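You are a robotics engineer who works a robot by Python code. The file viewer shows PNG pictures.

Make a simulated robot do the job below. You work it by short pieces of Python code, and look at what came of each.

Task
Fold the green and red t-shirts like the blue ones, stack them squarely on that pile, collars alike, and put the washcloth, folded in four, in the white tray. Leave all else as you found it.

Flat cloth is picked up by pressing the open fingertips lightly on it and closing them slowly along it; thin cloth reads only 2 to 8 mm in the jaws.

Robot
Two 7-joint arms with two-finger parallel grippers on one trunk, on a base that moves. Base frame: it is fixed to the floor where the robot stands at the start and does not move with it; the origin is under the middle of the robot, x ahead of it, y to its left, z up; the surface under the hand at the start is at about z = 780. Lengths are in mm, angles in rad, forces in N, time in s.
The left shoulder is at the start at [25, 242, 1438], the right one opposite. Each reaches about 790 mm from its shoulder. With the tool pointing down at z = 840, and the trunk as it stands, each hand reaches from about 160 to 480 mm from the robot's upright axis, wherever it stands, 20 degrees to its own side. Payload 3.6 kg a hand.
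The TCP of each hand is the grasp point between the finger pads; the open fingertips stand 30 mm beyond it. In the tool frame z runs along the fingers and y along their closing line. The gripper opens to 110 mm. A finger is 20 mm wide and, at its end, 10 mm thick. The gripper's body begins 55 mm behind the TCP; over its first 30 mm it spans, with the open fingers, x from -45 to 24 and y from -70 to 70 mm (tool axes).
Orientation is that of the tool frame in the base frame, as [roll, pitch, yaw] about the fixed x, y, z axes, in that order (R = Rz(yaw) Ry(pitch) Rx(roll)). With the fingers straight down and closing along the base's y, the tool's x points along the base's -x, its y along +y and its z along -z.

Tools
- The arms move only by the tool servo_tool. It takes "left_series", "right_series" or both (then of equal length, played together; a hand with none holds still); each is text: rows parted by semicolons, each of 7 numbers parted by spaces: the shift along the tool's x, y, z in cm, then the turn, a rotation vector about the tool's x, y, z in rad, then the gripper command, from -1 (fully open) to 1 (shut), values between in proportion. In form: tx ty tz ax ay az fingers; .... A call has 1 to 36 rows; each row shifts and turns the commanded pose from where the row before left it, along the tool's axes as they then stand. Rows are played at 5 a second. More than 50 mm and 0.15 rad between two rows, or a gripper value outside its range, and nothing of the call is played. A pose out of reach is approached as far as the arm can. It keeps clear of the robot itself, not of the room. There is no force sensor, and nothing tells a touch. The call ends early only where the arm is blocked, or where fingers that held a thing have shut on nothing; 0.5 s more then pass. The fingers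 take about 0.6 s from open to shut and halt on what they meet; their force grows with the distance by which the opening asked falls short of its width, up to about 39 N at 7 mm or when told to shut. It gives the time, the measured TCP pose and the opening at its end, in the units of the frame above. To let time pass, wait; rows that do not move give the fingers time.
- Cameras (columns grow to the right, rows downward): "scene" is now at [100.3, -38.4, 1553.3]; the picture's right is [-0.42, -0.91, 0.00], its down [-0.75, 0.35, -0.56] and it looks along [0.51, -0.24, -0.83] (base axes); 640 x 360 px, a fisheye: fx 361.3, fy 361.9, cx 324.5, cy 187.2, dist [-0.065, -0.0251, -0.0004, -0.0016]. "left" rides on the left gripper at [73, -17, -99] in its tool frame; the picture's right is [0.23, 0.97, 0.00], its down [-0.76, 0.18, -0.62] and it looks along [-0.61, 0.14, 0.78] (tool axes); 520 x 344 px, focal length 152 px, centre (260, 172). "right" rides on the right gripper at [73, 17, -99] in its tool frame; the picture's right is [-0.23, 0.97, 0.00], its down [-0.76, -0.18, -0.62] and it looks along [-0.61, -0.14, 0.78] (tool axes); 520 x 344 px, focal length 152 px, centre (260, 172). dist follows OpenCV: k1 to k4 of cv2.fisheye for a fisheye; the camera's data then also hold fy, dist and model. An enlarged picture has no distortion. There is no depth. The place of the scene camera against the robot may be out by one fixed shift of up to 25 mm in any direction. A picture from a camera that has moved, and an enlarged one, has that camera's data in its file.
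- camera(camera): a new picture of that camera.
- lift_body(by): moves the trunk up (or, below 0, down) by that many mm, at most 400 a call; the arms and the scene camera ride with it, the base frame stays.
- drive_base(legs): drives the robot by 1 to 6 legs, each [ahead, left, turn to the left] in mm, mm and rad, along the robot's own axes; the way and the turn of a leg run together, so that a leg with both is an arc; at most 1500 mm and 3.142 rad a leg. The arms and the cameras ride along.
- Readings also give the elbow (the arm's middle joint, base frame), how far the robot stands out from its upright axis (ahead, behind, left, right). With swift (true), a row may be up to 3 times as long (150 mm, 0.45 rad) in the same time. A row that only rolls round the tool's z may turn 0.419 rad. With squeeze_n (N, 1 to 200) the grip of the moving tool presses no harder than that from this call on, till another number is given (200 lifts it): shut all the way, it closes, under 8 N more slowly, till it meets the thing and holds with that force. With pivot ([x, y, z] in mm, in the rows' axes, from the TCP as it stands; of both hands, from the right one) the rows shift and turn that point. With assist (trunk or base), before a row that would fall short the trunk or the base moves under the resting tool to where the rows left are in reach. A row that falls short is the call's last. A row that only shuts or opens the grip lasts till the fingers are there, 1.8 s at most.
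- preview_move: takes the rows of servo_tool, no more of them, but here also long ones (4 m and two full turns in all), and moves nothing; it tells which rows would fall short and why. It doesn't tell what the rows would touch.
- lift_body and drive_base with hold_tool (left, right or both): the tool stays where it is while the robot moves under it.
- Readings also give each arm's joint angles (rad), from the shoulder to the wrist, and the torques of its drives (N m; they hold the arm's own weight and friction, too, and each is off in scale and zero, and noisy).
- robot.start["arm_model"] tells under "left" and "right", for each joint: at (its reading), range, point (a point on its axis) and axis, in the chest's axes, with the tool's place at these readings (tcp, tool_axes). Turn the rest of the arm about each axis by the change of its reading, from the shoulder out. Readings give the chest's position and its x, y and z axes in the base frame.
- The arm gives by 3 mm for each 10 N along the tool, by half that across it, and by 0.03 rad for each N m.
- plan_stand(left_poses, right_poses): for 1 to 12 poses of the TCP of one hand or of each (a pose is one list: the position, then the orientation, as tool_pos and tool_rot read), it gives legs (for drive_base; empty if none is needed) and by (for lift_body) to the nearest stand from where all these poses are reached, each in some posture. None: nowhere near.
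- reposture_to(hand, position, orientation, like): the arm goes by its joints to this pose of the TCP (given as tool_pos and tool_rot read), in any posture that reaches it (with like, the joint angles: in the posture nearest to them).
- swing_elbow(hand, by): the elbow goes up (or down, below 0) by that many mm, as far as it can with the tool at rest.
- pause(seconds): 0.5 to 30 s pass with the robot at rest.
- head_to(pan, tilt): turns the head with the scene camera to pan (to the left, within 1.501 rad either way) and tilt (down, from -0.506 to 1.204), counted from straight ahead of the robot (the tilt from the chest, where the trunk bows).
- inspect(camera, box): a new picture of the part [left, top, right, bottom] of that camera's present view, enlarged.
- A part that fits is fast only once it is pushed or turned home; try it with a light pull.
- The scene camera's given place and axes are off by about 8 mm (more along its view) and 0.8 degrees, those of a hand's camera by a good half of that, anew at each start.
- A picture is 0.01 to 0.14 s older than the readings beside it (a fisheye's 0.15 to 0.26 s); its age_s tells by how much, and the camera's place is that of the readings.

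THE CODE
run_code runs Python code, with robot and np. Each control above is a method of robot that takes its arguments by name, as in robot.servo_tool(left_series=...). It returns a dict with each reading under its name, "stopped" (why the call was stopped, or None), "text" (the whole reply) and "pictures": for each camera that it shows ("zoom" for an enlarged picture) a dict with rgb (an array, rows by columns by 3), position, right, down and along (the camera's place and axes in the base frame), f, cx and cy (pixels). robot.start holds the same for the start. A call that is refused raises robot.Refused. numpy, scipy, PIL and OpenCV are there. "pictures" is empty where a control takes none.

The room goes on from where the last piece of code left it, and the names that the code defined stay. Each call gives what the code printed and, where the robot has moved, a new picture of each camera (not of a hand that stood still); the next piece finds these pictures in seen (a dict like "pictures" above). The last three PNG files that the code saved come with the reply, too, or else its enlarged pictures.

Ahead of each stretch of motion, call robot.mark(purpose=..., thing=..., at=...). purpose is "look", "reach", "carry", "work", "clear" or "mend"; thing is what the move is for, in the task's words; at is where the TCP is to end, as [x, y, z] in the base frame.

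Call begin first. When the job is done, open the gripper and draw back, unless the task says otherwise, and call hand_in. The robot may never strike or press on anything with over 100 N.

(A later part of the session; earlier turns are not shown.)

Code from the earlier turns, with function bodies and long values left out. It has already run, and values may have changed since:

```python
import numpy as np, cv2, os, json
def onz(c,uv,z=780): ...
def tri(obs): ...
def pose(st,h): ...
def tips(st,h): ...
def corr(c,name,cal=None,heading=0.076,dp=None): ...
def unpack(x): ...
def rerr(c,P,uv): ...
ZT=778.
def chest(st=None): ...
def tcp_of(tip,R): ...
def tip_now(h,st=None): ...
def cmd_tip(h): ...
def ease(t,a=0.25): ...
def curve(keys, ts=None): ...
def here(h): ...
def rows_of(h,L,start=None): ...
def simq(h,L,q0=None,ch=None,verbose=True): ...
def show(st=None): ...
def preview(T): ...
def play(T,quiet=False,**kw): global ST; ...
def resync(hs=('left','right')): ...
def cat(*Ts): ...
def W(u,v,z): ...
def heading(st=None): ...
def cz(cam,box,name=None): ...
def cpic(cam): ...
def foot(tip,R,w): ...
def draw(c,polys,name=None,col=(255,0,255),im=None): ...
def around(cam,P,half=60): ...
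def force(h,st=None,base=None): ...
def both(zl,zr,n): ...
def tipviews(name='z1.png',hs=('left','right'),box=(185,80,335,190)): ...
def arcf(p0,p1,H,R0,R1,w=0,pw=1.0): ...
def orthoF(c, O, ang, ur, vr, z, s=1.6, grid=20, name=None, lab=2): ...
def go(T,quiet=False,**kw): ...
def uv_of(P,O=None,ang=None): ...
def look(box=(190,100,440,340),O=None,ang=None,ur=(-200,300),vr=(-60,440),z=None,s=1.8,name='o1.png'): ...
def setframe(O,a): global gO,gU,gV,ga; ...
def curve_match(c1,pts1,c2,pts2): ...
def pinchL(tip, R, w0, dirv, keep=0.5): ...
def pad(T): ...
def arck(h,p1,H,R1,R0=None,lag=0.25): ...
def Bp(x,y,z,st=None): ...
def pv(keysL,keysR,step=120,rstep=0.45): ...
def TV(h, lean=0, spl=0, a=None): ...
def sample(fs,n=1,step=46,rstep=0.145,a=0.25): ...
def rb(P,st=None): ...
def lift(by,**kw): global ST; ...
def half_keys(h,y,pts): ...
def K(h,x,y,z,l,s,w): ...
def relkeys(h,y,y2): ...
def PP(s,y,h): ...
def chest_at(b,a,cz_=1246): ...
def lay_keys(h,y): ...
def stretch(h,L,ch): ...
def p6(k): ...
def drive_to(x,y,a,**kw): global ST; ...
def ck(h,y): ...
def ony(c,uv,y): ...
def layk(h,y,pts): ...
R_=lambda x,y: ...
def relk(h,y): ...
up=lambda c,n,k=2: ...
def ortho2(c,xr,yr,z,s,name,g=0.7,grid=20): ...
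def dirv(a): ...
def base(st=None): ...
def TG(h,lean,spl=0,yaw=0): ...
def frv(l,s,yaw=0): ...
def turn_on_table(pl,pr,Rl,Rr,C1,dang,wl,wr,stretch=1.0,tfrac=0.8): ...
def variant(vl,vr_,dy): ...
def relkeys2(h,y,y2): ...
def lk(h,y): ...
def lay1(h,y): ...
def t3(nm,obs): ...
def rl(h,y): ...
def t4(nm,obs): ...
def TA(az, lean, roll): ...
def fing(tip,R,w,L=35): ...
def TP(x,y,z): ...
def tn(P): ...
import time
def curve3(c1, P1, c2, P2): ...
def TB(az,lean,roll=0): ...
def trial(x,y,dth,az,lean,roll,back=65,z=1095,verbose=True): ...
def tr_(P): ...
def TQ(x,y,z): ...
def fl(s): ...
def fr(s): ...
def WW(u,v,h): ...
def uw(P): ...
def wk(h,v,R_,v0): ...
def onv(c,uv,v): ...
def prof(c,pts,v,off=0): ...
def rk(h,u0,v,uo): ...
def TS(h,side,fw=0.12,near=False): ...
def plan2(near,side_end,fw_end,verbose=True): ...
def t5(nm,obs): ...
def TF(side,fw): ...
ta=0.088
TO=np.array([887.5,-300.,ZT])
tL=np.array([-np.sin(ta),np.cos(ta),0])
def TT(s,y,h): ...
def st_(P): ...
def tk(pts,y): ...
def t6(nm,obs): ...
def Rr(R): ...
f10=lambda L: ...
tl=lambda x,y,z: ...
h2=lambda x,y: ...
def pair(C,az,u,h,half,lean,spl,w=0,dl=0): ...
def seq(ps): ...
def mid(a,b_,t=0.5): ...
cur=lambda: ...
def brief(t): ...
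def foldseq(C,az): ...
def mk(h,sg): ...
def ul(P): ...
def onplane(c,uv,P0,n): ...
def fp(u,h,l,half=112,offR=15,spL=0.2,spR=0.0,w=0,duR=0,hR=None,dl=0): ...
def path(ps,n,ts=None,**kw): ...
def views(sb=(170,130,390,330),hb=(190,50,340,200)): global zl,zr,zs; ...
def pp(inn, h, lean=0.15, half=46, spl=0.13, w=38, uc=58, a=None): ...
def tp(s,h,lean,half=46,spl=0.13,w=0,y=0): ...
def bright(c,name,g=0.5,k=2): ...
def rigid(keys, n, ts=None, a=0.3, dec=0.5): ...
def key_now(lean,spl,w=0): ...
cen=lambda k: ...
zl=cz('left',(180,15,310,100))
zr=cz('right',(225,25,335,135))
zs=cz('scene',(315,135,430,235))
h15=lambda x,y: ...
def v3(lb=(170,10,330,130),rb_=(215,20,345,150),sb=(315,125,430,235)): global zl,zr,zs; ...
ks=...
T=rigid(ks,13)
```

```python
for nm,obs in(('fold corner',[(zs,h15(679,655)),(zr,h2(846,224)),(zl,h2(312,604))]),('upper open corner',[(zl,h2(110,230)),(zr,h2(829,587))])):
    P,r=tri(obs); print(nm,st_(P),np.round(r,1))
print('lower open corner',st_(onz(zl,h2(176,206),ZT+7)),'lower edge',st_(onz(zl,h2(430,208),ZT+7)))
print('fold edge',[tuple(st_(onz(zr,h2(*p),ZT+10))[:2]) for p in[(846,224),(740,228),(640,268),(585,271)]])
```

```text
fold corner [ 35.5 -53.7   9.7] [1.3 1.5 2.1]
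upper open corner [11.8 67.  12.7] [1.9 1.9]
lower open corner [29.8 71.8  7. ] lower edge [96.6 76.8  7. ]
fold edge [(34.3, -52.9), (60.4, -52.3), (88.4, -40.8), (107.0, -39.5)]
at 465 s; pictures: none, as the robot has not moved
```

```python
for s1,h1,l1 in((132,112,.86),(128,108,.86),(122,108,.82)):
    ks=[key_now(.7,.13),(TT(112,-2,148),ta+0.02,46.3,.78,.13,0),(TT(s1,0,h1),ta+0.03,46.3,l1,.13,0)]
    T=rigid(ks,8); t=brief(preview(T)); print(s1,h1,l1,t)
    if t=='OK': break
robot.mark(purpose='work',thing='washcloth',at=[float(x) for x in tcp_of(*T['left'][-1][:2])])
if go(T): v3((60,0,330,190),(215,30,435,200))
```

```text
132 112 0.86 OK
left tip [1014.2 -241.6  889.3] cmd [1013.5 -242.4  890. ] w 3.3 q [1.15, -0.038, -1.061, 0.581, 0.607, -0.698, -0.7] tq [18.07, -1.42, 2.54, 3.81, -0.26, 0.49, 0.0]
right tip [1024.5 -333.7  890.5] cmd [1024.4 -334.4  890. ] w 3.0 q [0.941, -0.29, -0.066, 0.684, 2.613, 0.806, 1.702] tq [12.02, -2.51, -0.58, 7.09, -0.18, -0.5, -0.09]
at 467 s; pictures: scene, right, left, z2.png, z3.png, z1.png
```

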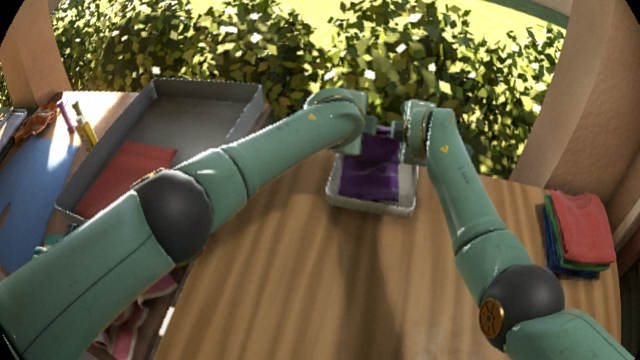

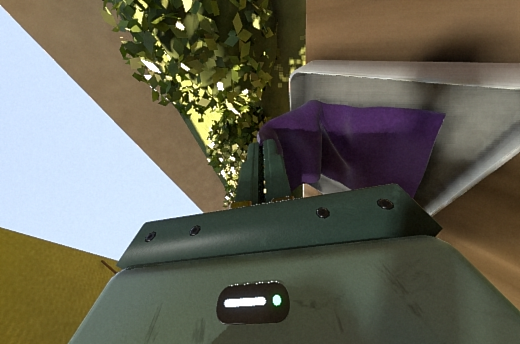

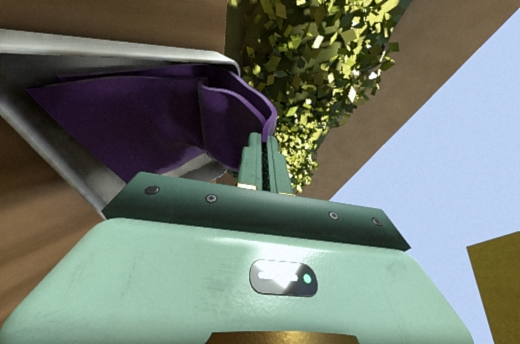

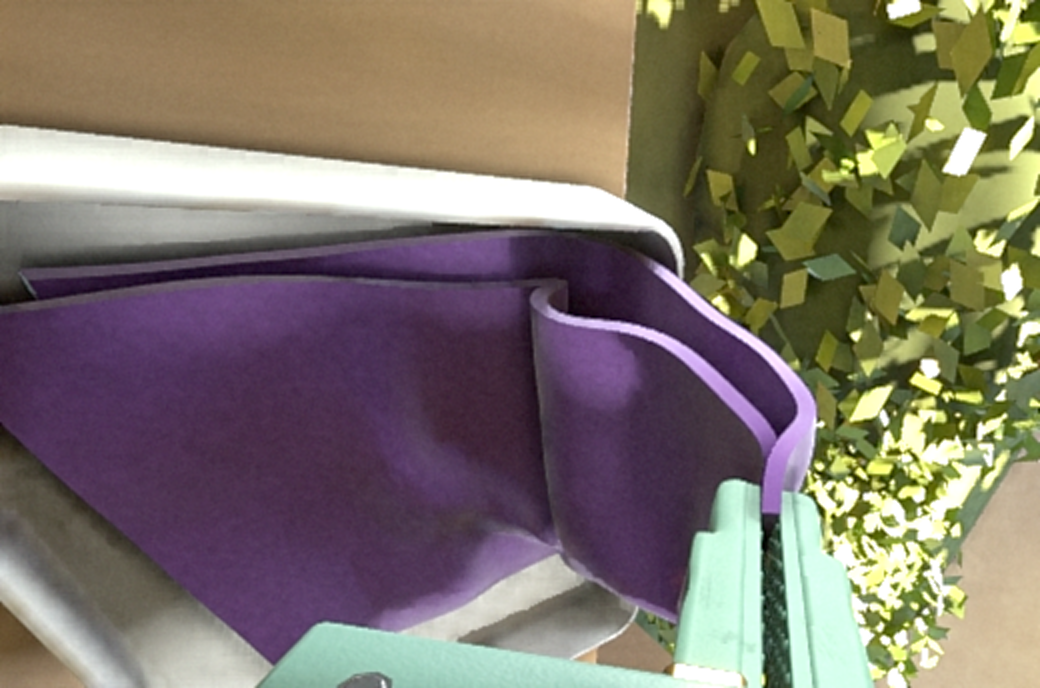

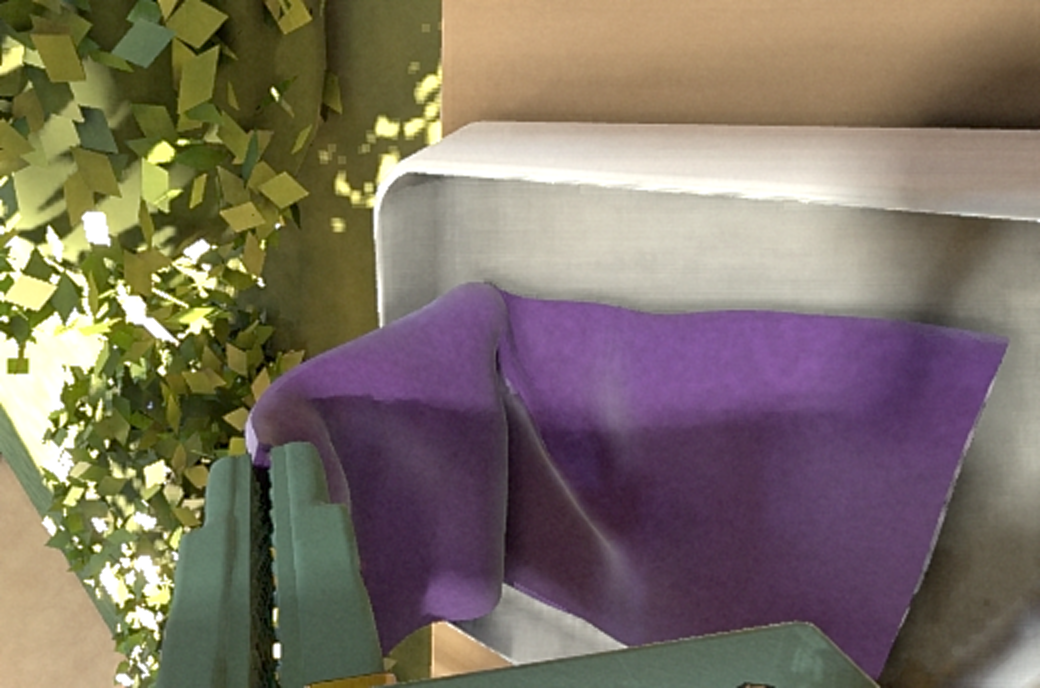

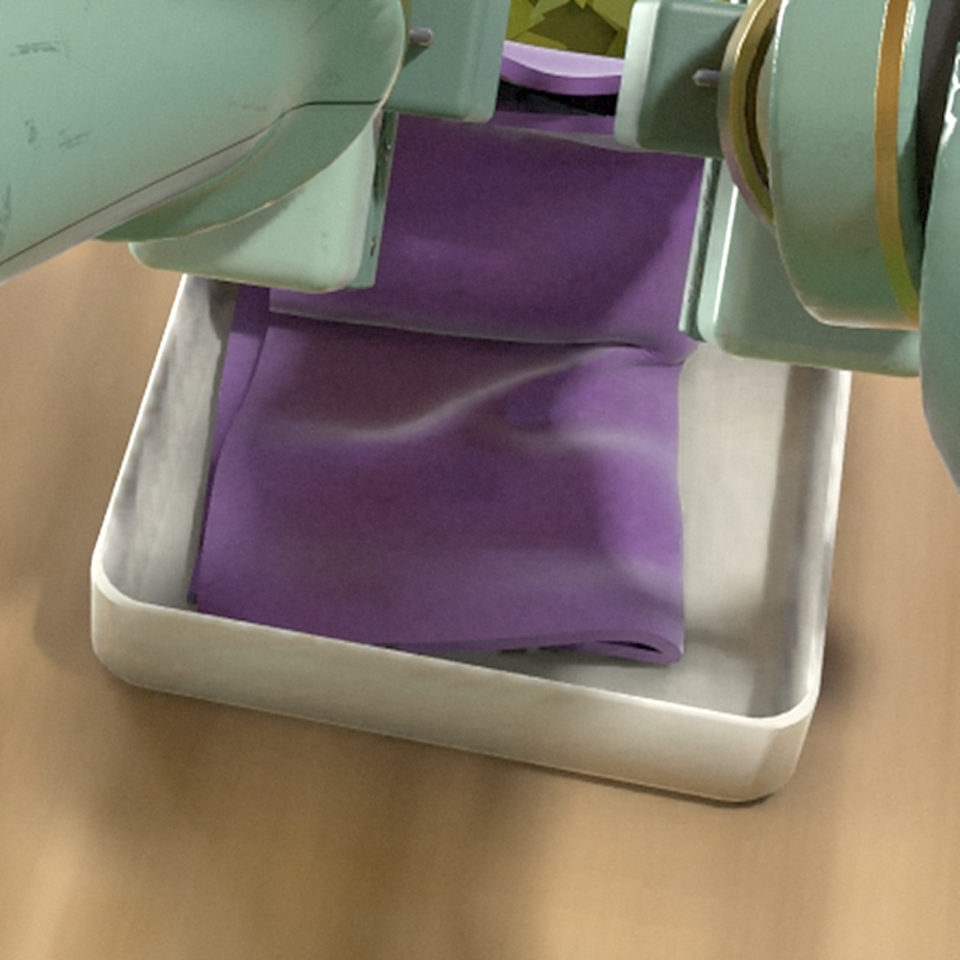

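```python
def prof(c,pts,y0,y1=None):
    out=[]
    for i,p in enumerate(pts):
        y=y0 if y1 is None else y0+(y1-y0)*i/(len(pts)-1)
        out.append(st_(onplane(c,h2(*p),TT(0,y,0),tL)))
    out=np.array(out); print(out[:,[0,2]].round(0).tolist(),'len',np.linalg.norm(np.diff(out,axis=0),axis=1).sum().round(0)); return out
inner=[(0,310),(130,290),(280,279),(430,285),(560,285),(548,290),(535,300),(550,318),(600,326),(650,338),(700,378),(745,420),(772,445)]
outer=[(25,272),(200,264),(400,246),(520,233),(600,245),(660,272),(720,322),(780,365),(808,415),(790,445),(772,480),(772,512)]
for y in (58,64): prof(zl,inner,67,y)
for y in (68,74): prof(zl,outer,76,y)
P,r=tri([(zs,h15(271,312)),(zl,h2(535,300))]); print('nose left',st_(P),r)
P,r=tri([(zs,h15(690,350)),(zr,h2(497,300)),(zl,h2(560,552))]); print('bend right',st_(P),r)
```

```text
[[25.0, 10.0], [44.0, -0.0], [72.0, -6.0], [106.0, -2.0], [148.0, -1.0], [142.0, 1.0], [134.0, 6.0], [132.0, 18.0], [145.0, 24.0], [157.0, 34.0], [155.0, 61.0], [150.0, 85.0], [149.0, 97.0]] len 248.0
[[25.0, 10.0], [44.0, 1.0], [72.0, -4.0], [104.0, 2.0], [144.0, 5.0], [138.0, 8.0], [129.0, 14.0], [126.0, 26.0], [138.0, 33.0], [149.0, 43.0], [146.0, 69.0], [141.0, 92.0], [138.0, 104.0]] len 242.0
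[[30.0, 18.0], [55.0, 13.0], [100.0, -1.0], [144.0, -17.0], [169.0, -9.0], [177.0, 14.0], [169.0, 52.0], [166.0, 81.0], [150.0, 104.0], [134.0, 112.0], [119.0, 120.0], [110.0, 127.0]] len 312.0
[[30.0, 18.0], [55.0, 14.0], [98.0, 2.0], [140.0, -11.0], [164.0, -2.0], [170.0, 22.0], [161.0, 60.0], [157.0, 87.0], [141.0, 110.0], [125.0, 117.0], [111.0, 125.0], [102.0, 132.0]] len 303.0
nose left [126.2  67.4  16.7] [1.1200334260140516, 1.1204216467460169]
bend right [140.7 -43.7   9.5] [3.660858261027026, 1.8407321704809994, 2.491039894178674]
at 467 s; pictures: none, as the robot has not moved
```

```python
ks=[key_now(.86,.13),(TT(118,1,123),ta+0.03,46.3,.8,.13,0),(TT(98,2,120),ta+0.03,46.3,.76,.13,0)]
T=rigid(ks,5)
robot.mark(purpose='work',thing='washcloth',at=[float(x) for x in tcp_of(*T['left'][-1][:2])])
if go(T): v3((90,10,330,190),(215,30,435,200))
```

```text
left tip [ 980.  -242.5  897.4] cmd [ 979.5 -243.4  898. ] w 3.3 q [1.082, 0.082, -1.014, 0.909, 0.7, -1.004, -0.593] tq [16.82, -0.67, 3.99, 4.3, -0.24, 0.37, -0.01]
right tip [ 990.3 -334.9  898.2] cmd [ 990.4 -335.4  898. ] w 3.0 q [0.838, -0.279, -0.148, 0.948, 2.606, 1.121, 1.585] tq [11.81, -4.63, -0.62, 7.21, -0.1, -0.4, 0.0]
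at 469 s; pictures: scene, right, left, z2.png, z3.png, z1.png
```

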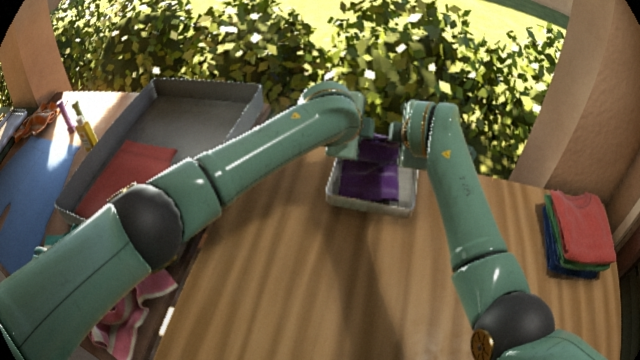

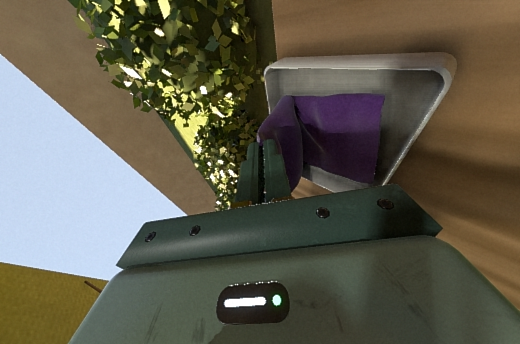

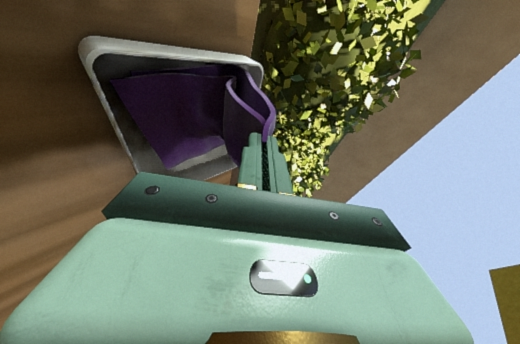

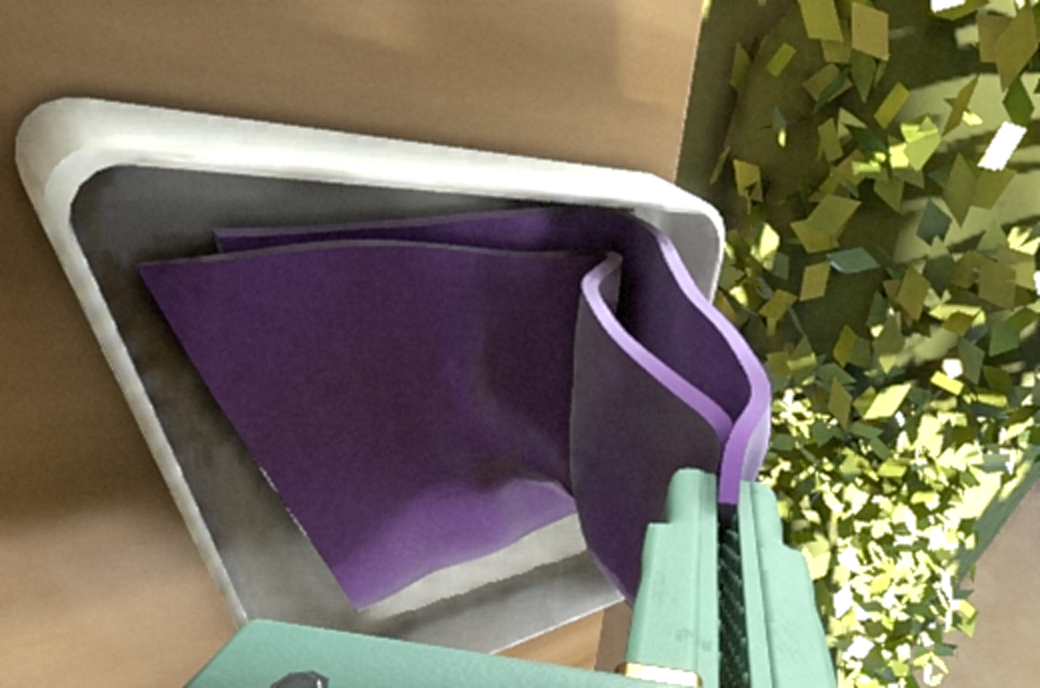

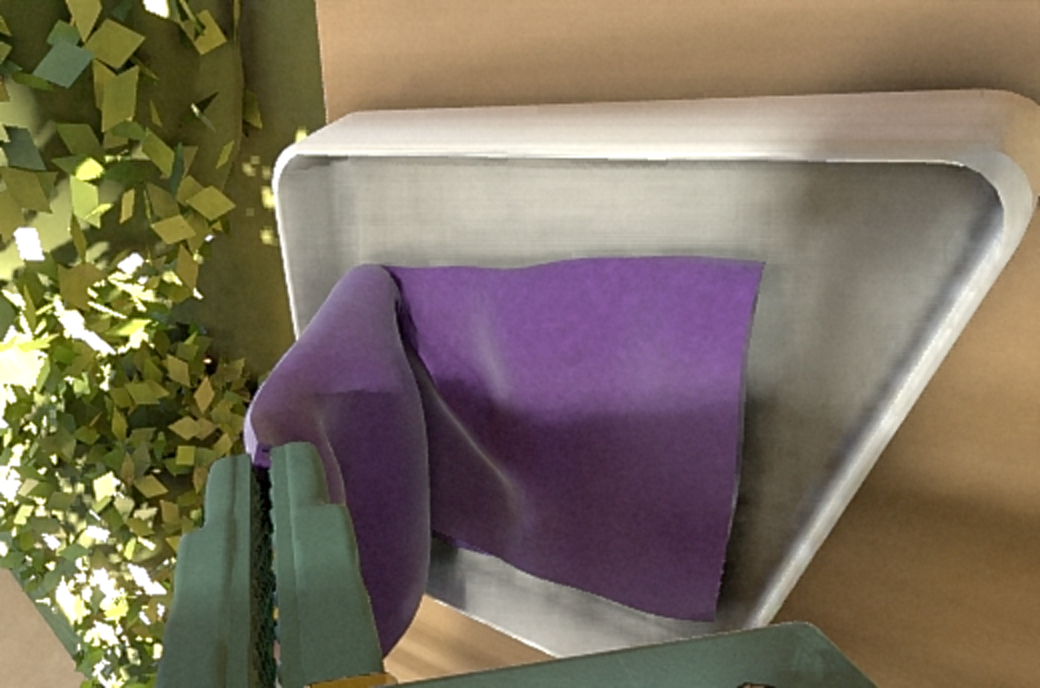

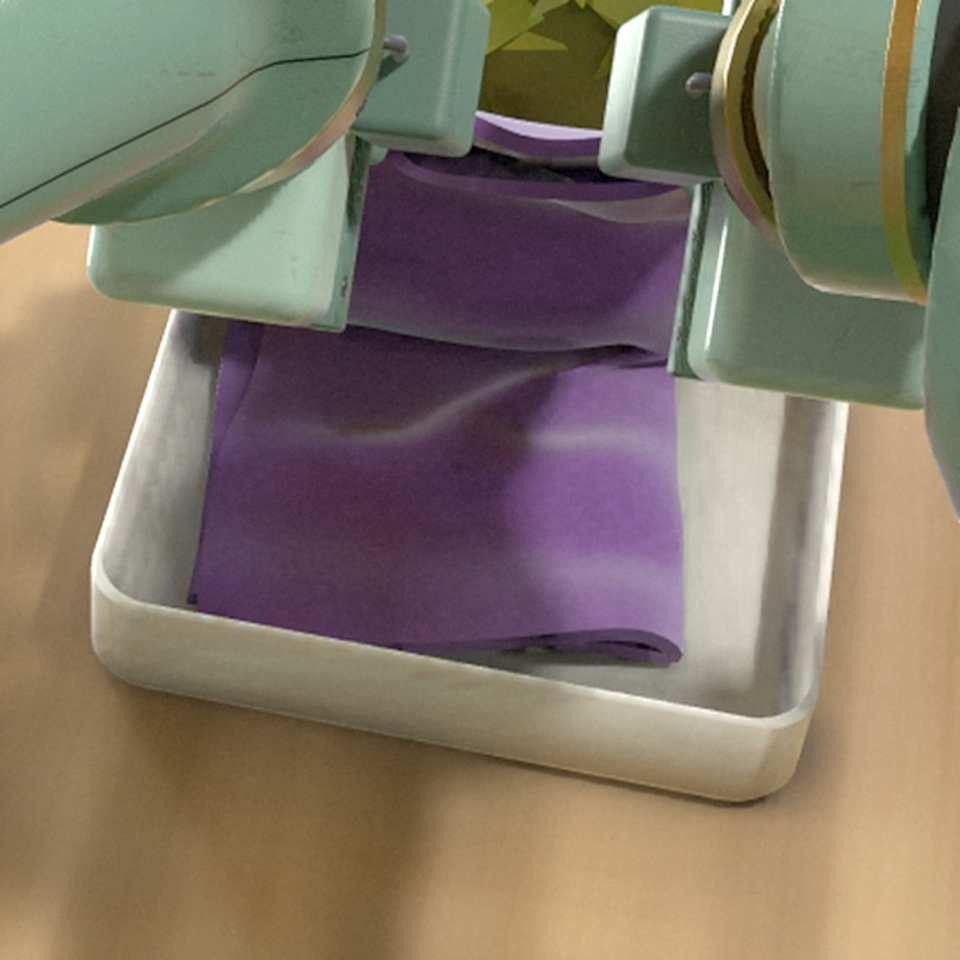

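```python
inner=[(140,267),(300,246),(400,241),(500,250),(600,256),(618,258),(592,280),(600,310),(650,362),(700,398),(725,425)]
outer=[(216,231),(400,222),(550,208),(620,208),(660,235),(690,285),(735,345),(762,395),(748,425),(730,460),(730,503)]
for y in (60,66): prof(zl,inner,69,y)
for y in (70,76): prof(zl,outer,74,y)
print(st_(onz(zr,h2(385,267),ZT+15)),st_(onz(zr,h2(764,262),ZT+10)),st_(onz(zl,h2(590,208),ZT+9)))
print('far wall',st_(onz(zl,h2(722,230),ZT+35)),st_(onz(zr,h2(280,220),ZT+35)),st_(onz(zr,h2(355,200),ZT+5)))
```

```text
[[13.0, 19.0], [48.0, 2.0], [76.0, -6.0], [106.0, -3.0], [144.0, -2.0], [152.0, -2.0], [130.0, 15.0], [119.0, 35.0], [114.0, 68.0], [116.0, 88.0], [114.0, 100.0]] len 262.0
[[13.0, 19.0], [47.0, 4.0], [74.0, -2.0], [103.0, 3.0], [139.0, 5.0], [146.0, 6.0], [123.0, 24.0], [112.0, 45.0], [106.0, 76.0], [107.0, 96.0], [105.0, 108.0]] len 254.0
[[29.0, 12.0], [74.0, -1.0], [136.0, -24.0], [173.0, -31.0], [172.0, -3.0], [149.0, 42.0], [132.0, 82.0], [118.0, 106.0], [103.0, 116.0], [89.0, 126.0], [78.0, 137.0]] len 351.0
[[29.0, 12.0], [74.0, 1.0], [134.0, -19.0], [168.0, -24.0], [165.0, 5.0], [141.0, 49.0], [124.0, 88.0], [110.0, 112.0], [95.0, 122.0], [81.0, 132.0], [71.0, 142.0]] len 343.0
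[137.6 -44.6  15. ] [ 34.7 -53.9  10. ] [130.4  82.8   9. ]
far wall [164.8  86.3  35. ] [163.  -65.3  35. ] [155.5 -61.    5. ]
at 469 s; pictures: none, as the robot has not moved
```

```python
ks=[key_now(.76,.13),(TT(94,3,88),ta+0.04,46.3,.78,.13,0),(TT(84,3,58),ta+0.04,46.3,.8,.13,0),(TT(62,3,39),ta+0.04,46.3,.8,.13,0)]
T=rigid(ks,9)
robot.mark(purpose='work',thing='washcloth',at=[float(x) for x in tcp_of(*T['left'][-1][:2])])
if go(T): v3((160,50,360,200),(175,60,375,205))
```

```text
left tip [ 943.5 -245.5  816.9] cmd [ 943.1 -245.6  817. ] w 3.3 q [0.92, 0.101, -1.061, 0.925, 0.447, -0.84, -0.476] tq [15.28, -1.1, 3.61, 4.29, -0.27, 0.26, 0.0]
right tip [ 955.  -336.8  817.1] cmd [ 954.9 -337.5  817. ] w 3.0 q [0.667, -0.283, -0.148, 0.929, 2.602, 0.86, 1.695] tq [10.17, -4.43, -0.07, 6.35, -0.07, -0.57, 0.02]
at 471 s; pictures: scene, right, left, z2.png, z3.png, z1.png
```

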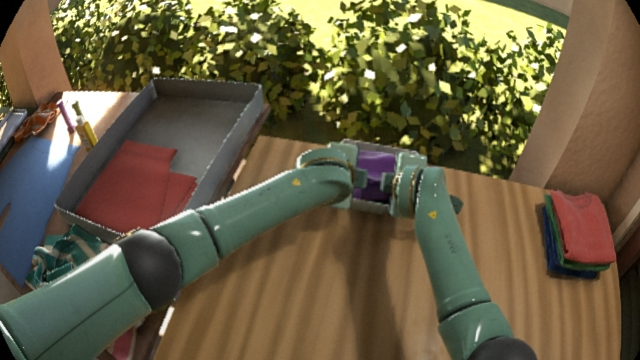

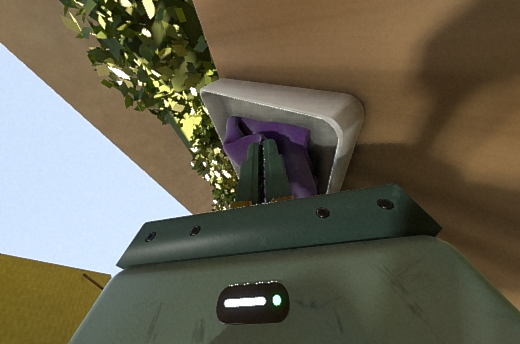

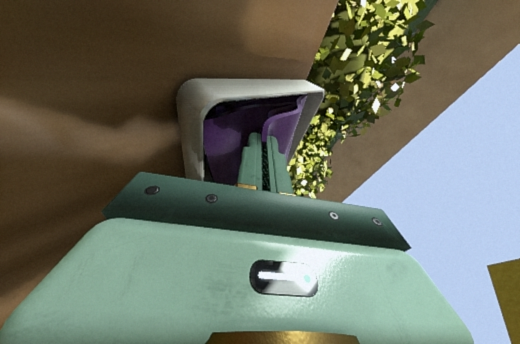

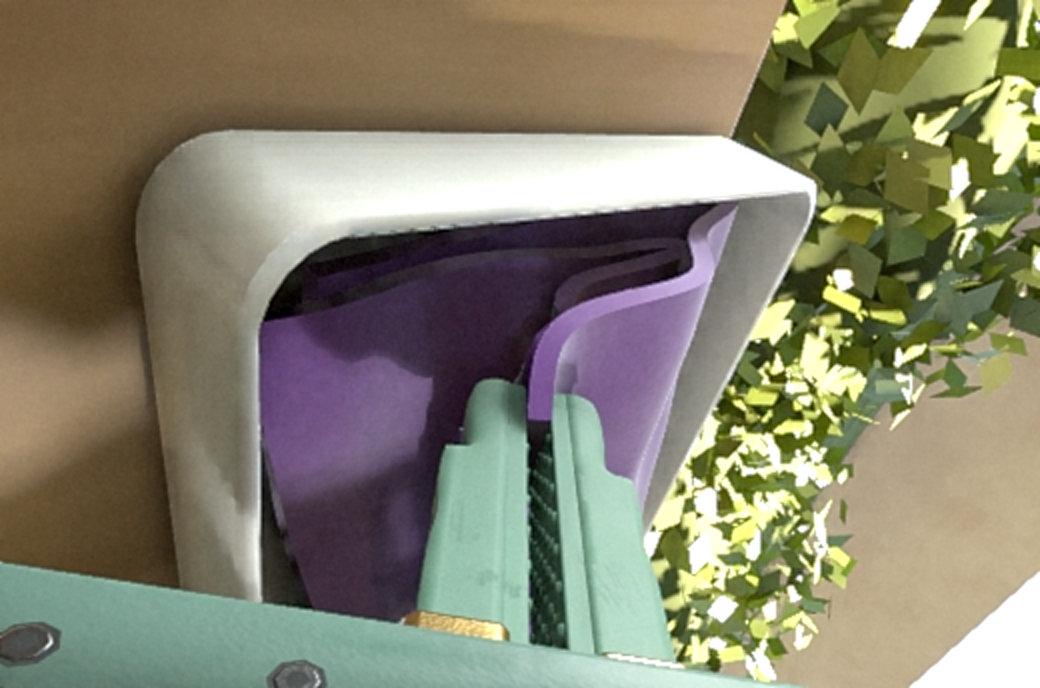

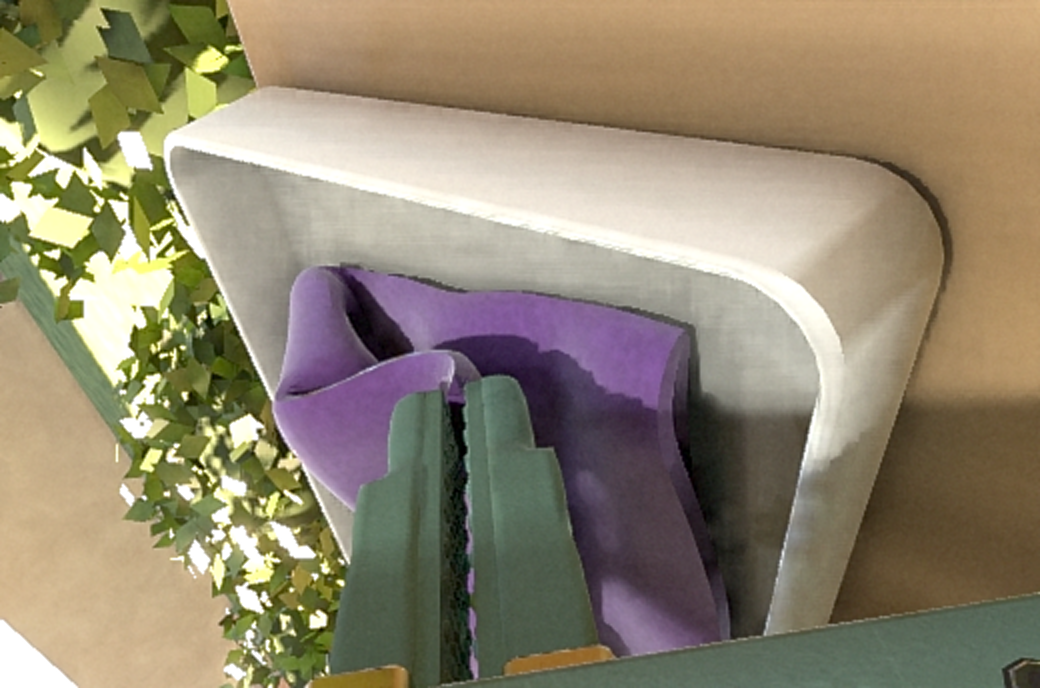

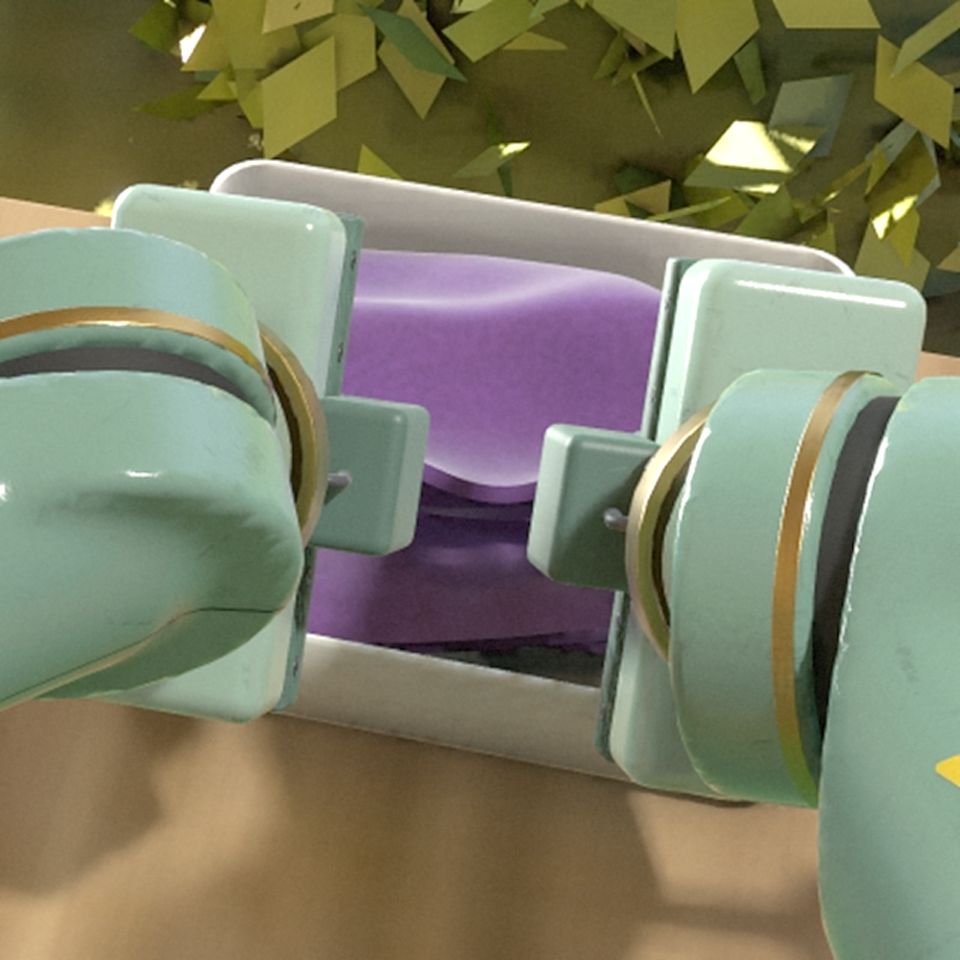

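```python
print('bend R',st_(onz(zr,h2(325,268),ZT+12)),'hump',[tuple(st_(onplane(zr,h2(277,400),TT(0,y,0),tL))) for y in(-45,-35,-25)])
print('far outline',[tuple(st_(onz(zs,h15(*p),ZT+30))[:2]) for p in[(365,252),(480,255),(600,270),(660,290)]])
ks=[key_now(.8,.13),(TT(41,3,33),ta+0.04,46.8,.76,.13,0)]
T=rigid(ks,4)
robot.mark(purpose='work',thing='washcloth',at=[float(x) for x in tcp_of(*T['left'][-1][:2])])
if go(T): v3((160,50,360,200),(175,60,375,205))
```

```text
bend R [140.  -45.4  12. ] hump [(103.4, -45.0, 55.8), (118.3, -35.0, 49.8), (133.1, -25.0, 43.7)]
far outline [(139.9, 44.9), (145.8, 13.9), (147.2, -18.9), (143.1, -35.7)]
left tip [ 922.7 -246.6  810.8] cmd [ 922.1 -247.   811. ] w 3.3 q [0.874, 0.145, -1.052, 1.037, 0.48, -0.92, -0.454] tq [14.96, -1.54, 3.9, 4.26, -0.26, 0.16, 0.0]
right tip [ 934.8 -339.3  811.3] cmd [ 934.1 -339.8  811. ] w 3.0 q [0.607, -0.243, -0.241, 1.031, 2.625, 0.958, 1.7] tq [10.25, -4.76, -0.26, 6.61, -0.12, -0.55, 0.01]
at 472 s; pictures: scene, right, left, z2.png, z3.png, z1.png
```

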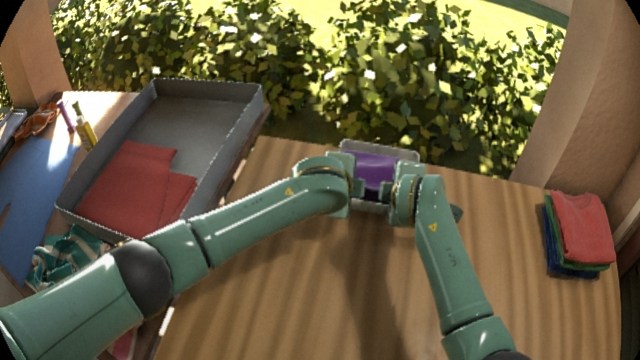

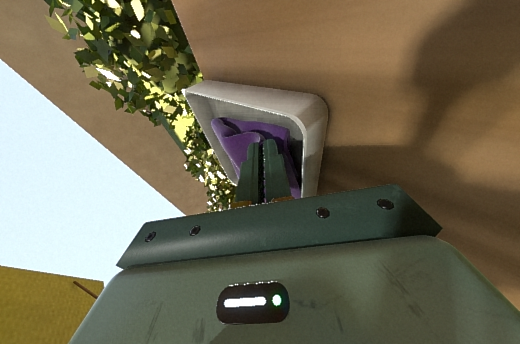

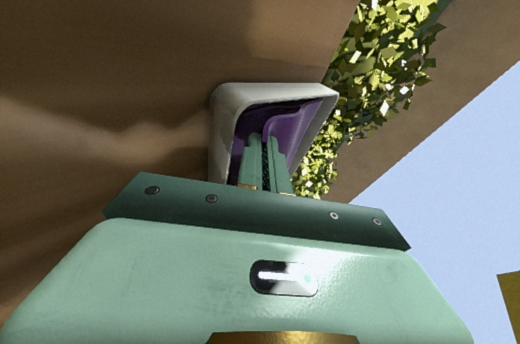

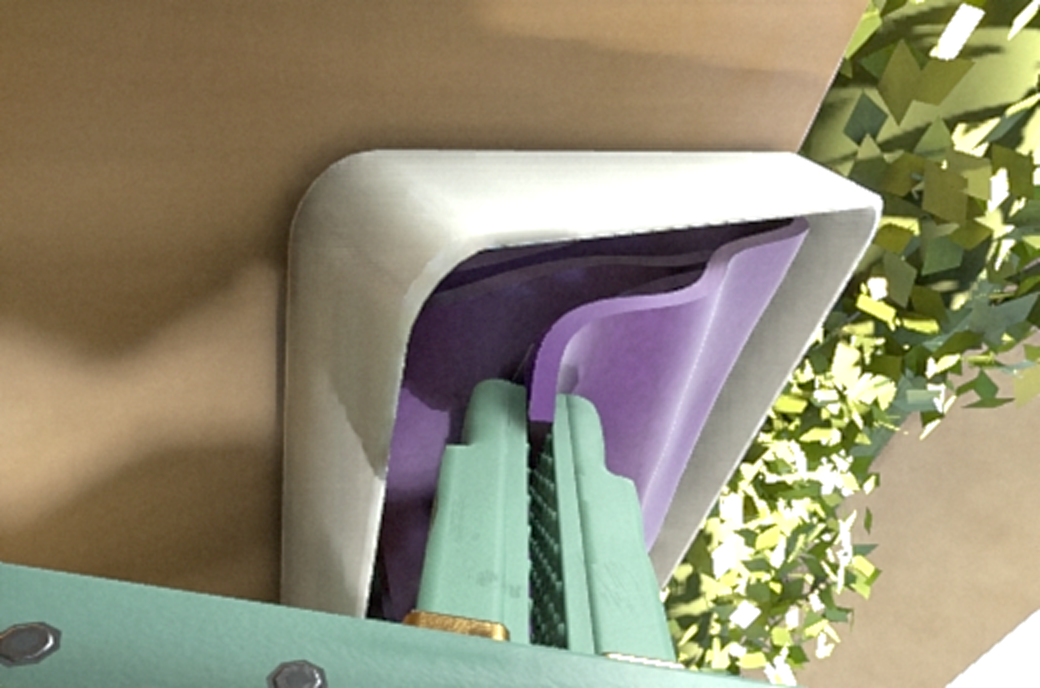

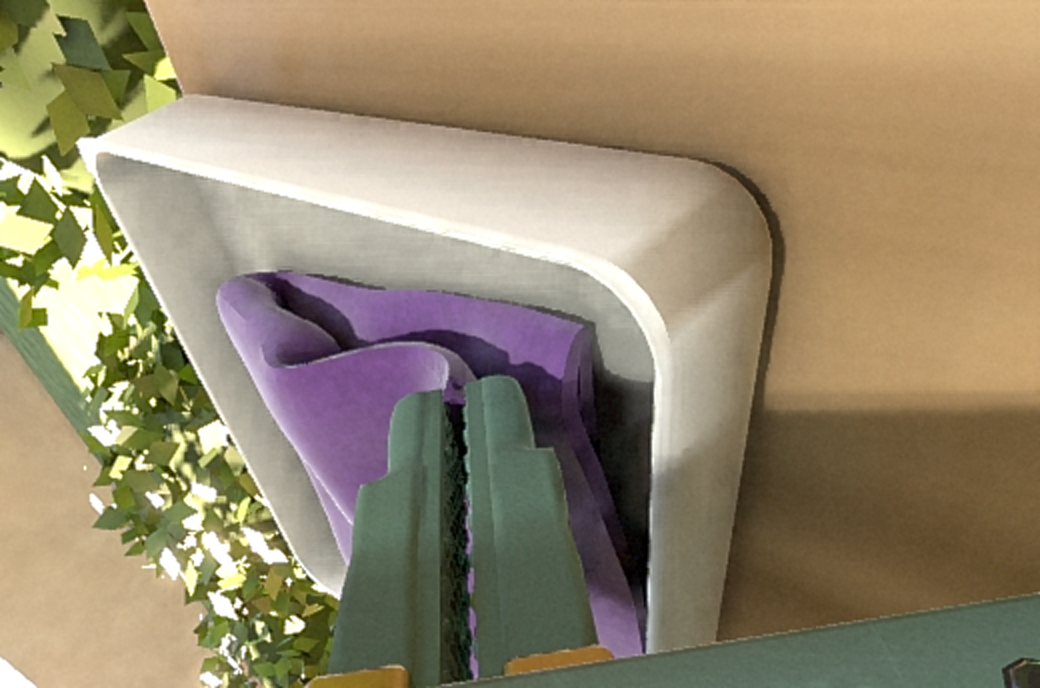

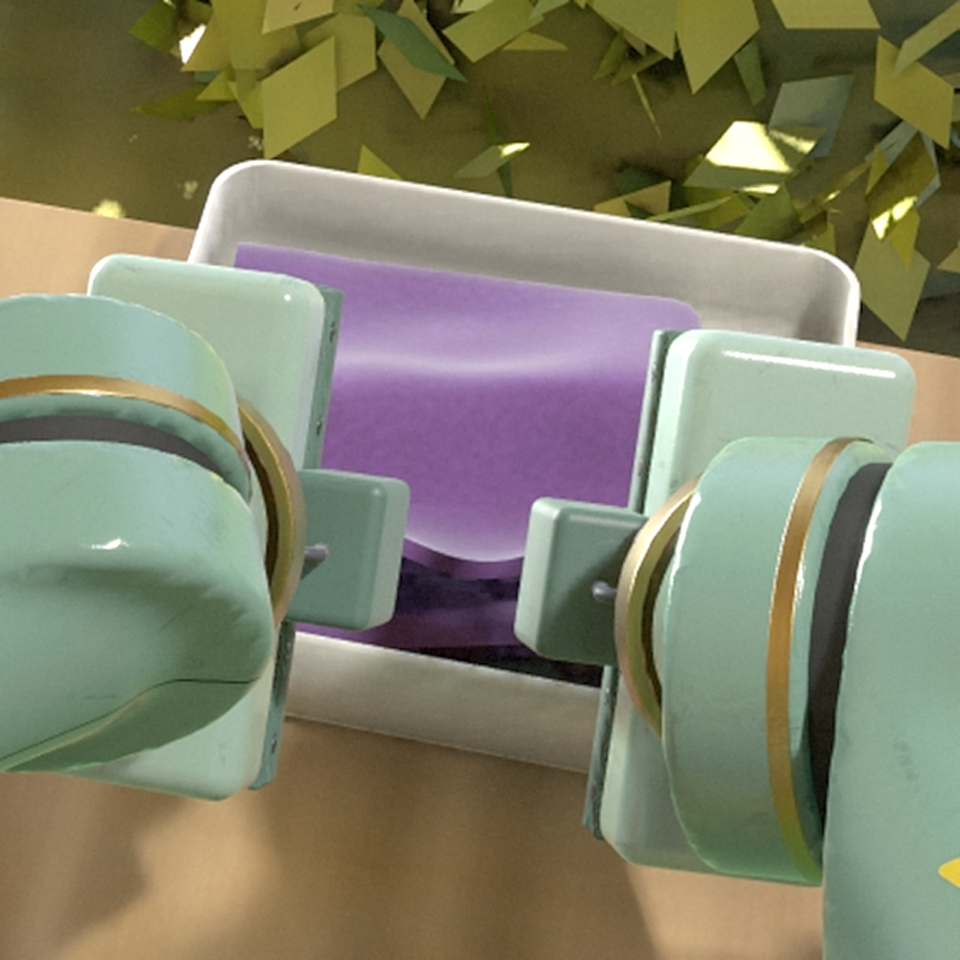

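```python
ks=[key_now(.76,.13),(TT(33,1,33),ta+0.02,49,.66,.13,0)]
T=rigid(ks,3)
robot.mark(purpose='work',thing='washcloth',at=[float(x) for x in tcp_of(*T['left'][-1][:2])])
if go(T): v3((160,50,360,200),(175,60,375,205))
```

```text
left tip [ 915.9 -247.6  810.9] cmd [ 915.  -247.4  811. ] w 3.3 q [0.902, 0.143, -1.04, 1.03, 0.646, -1.009, -0.527] tq [15.09, -0.63, 3.98, 4.06, -0.43, 0.09, 0.06]
right tip [ 926.4 -344.3  811.1] cmd [ 925.6 -344.8  811. ] w 3.0 q [0.635, -0.243, -0.236, 1.04, 2.62, 1.122, 1.649] tq [9.46, -4.11, -0.68, 6.86, -0.45, -0.29, -0.05]
at 473 s; pictures: scene, right, left, z2.png, z3.png, z1.png
```

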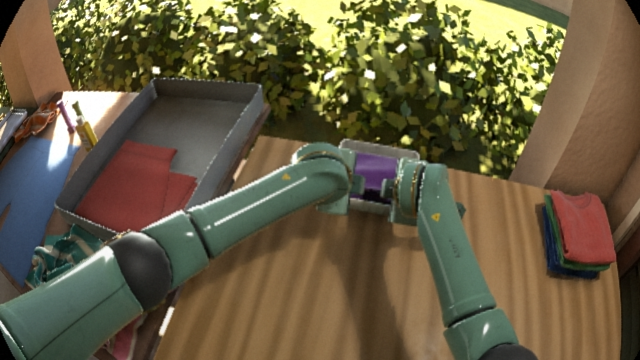

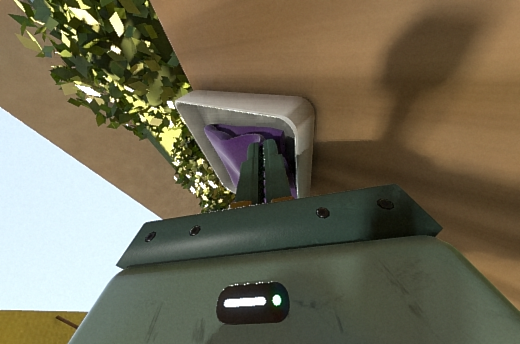

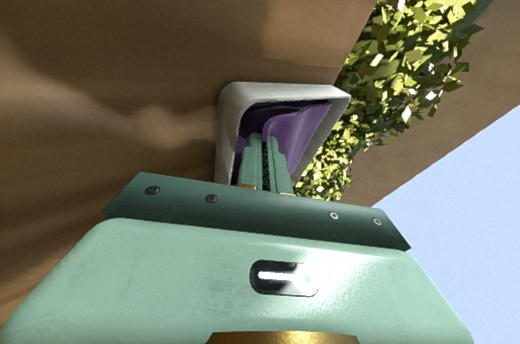

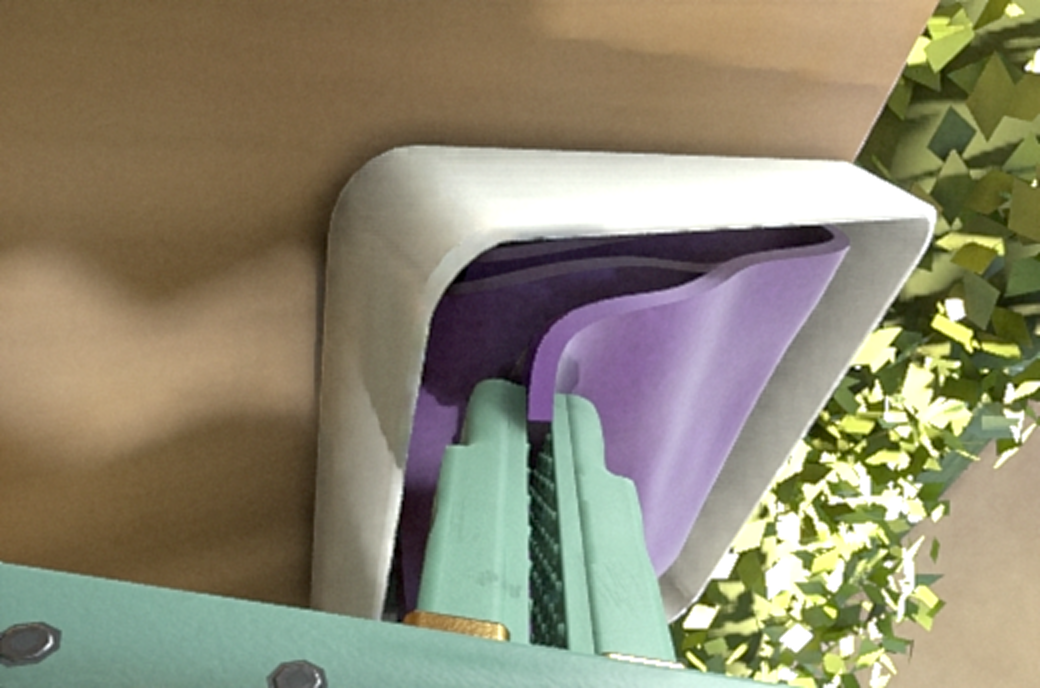

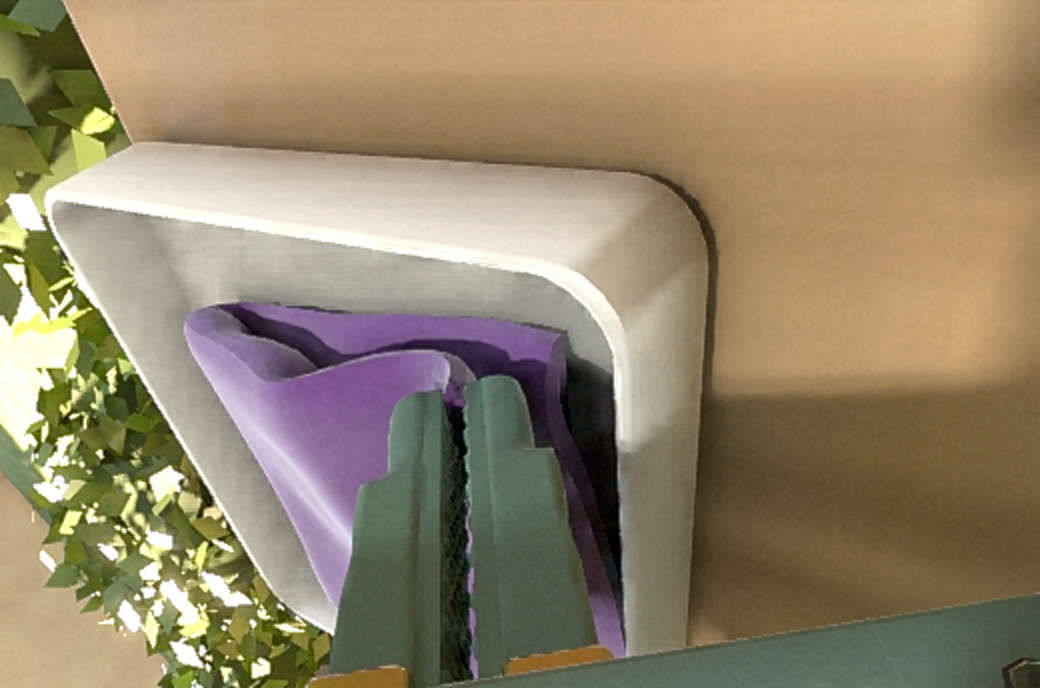

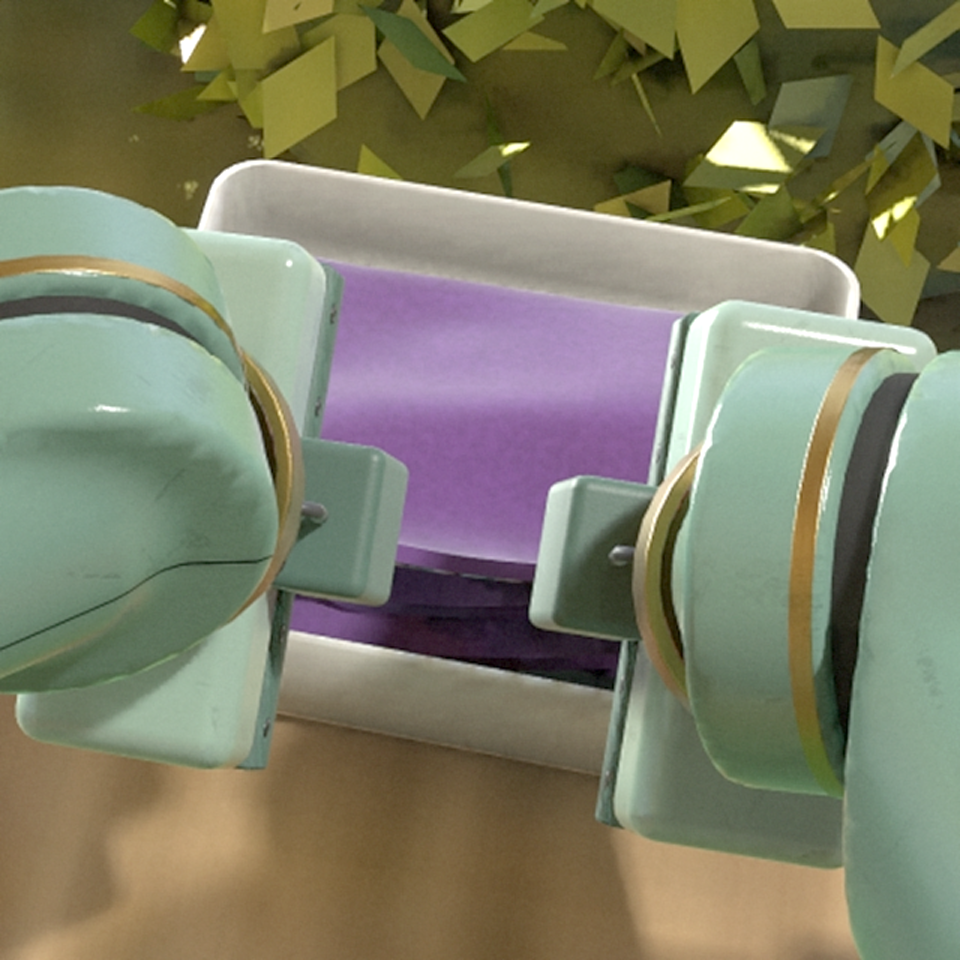

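```python
a_=ta+0.02
R1=pair(TT(0,1,0),a_,35,34.5,49,.66,.13,11); R2=pair(TT(0,1,0),a_,37,36,49,.66,.13,17)
T1=seq([R1,R2,R2])
T1p=dict(T1)
ks=[R2,pair(TT(0,1,0),a_,21,57,49,.66,.13,17),pair(TT(0,1,0),a_,-5,88,56,.64,.13,22),pair(TT(0,1,0),a_,-70,130,110,.55,.12,45),pair(TT(0,1,0),a_,-130,140,165,.45,.1,60)]
T2=path(ks,13,ts=[0,4,7,11,14])
T=cat(T1,T2)
robot.mark(purpose='clear',thing='washcloth',at=[float(x) for x in tcp_of(*T['left'][-1][:2])])
if go(T):
    zs=cz('scene',(315,125,430,235)); bright(zs,'z1.png',0.7,1.5)
    im=orthoF(zs,TO,ta,(-30,190),(-110,110),ZT+20,s=4,grid=10,name='z2.png',lab=2)
```

```text
left tip [ 740.8 -148.7  917.7] cmd [ 740.4 -149.   918. ] w 58.5 q [0.756, 0.71, -0.873, 2.021, 1.234, -1.778, -0.138] tq [11.13, 3.54, 5.32, 3.33, -0.2, -0.07, 0.06]
right tip [ 776.  -476.7  918. ] cmd [ 776.  -477.1  918. ] w 58.8 q [0.363, 0.154, -0.367, 2.087, 2.445, 2.295, 1.22] tq [7.23, 0.42, 1.91, 4.69, -0.19, -0.2, -0.04]
at 477 s; pictures: scene, right, left, z1.png, z2.png
```

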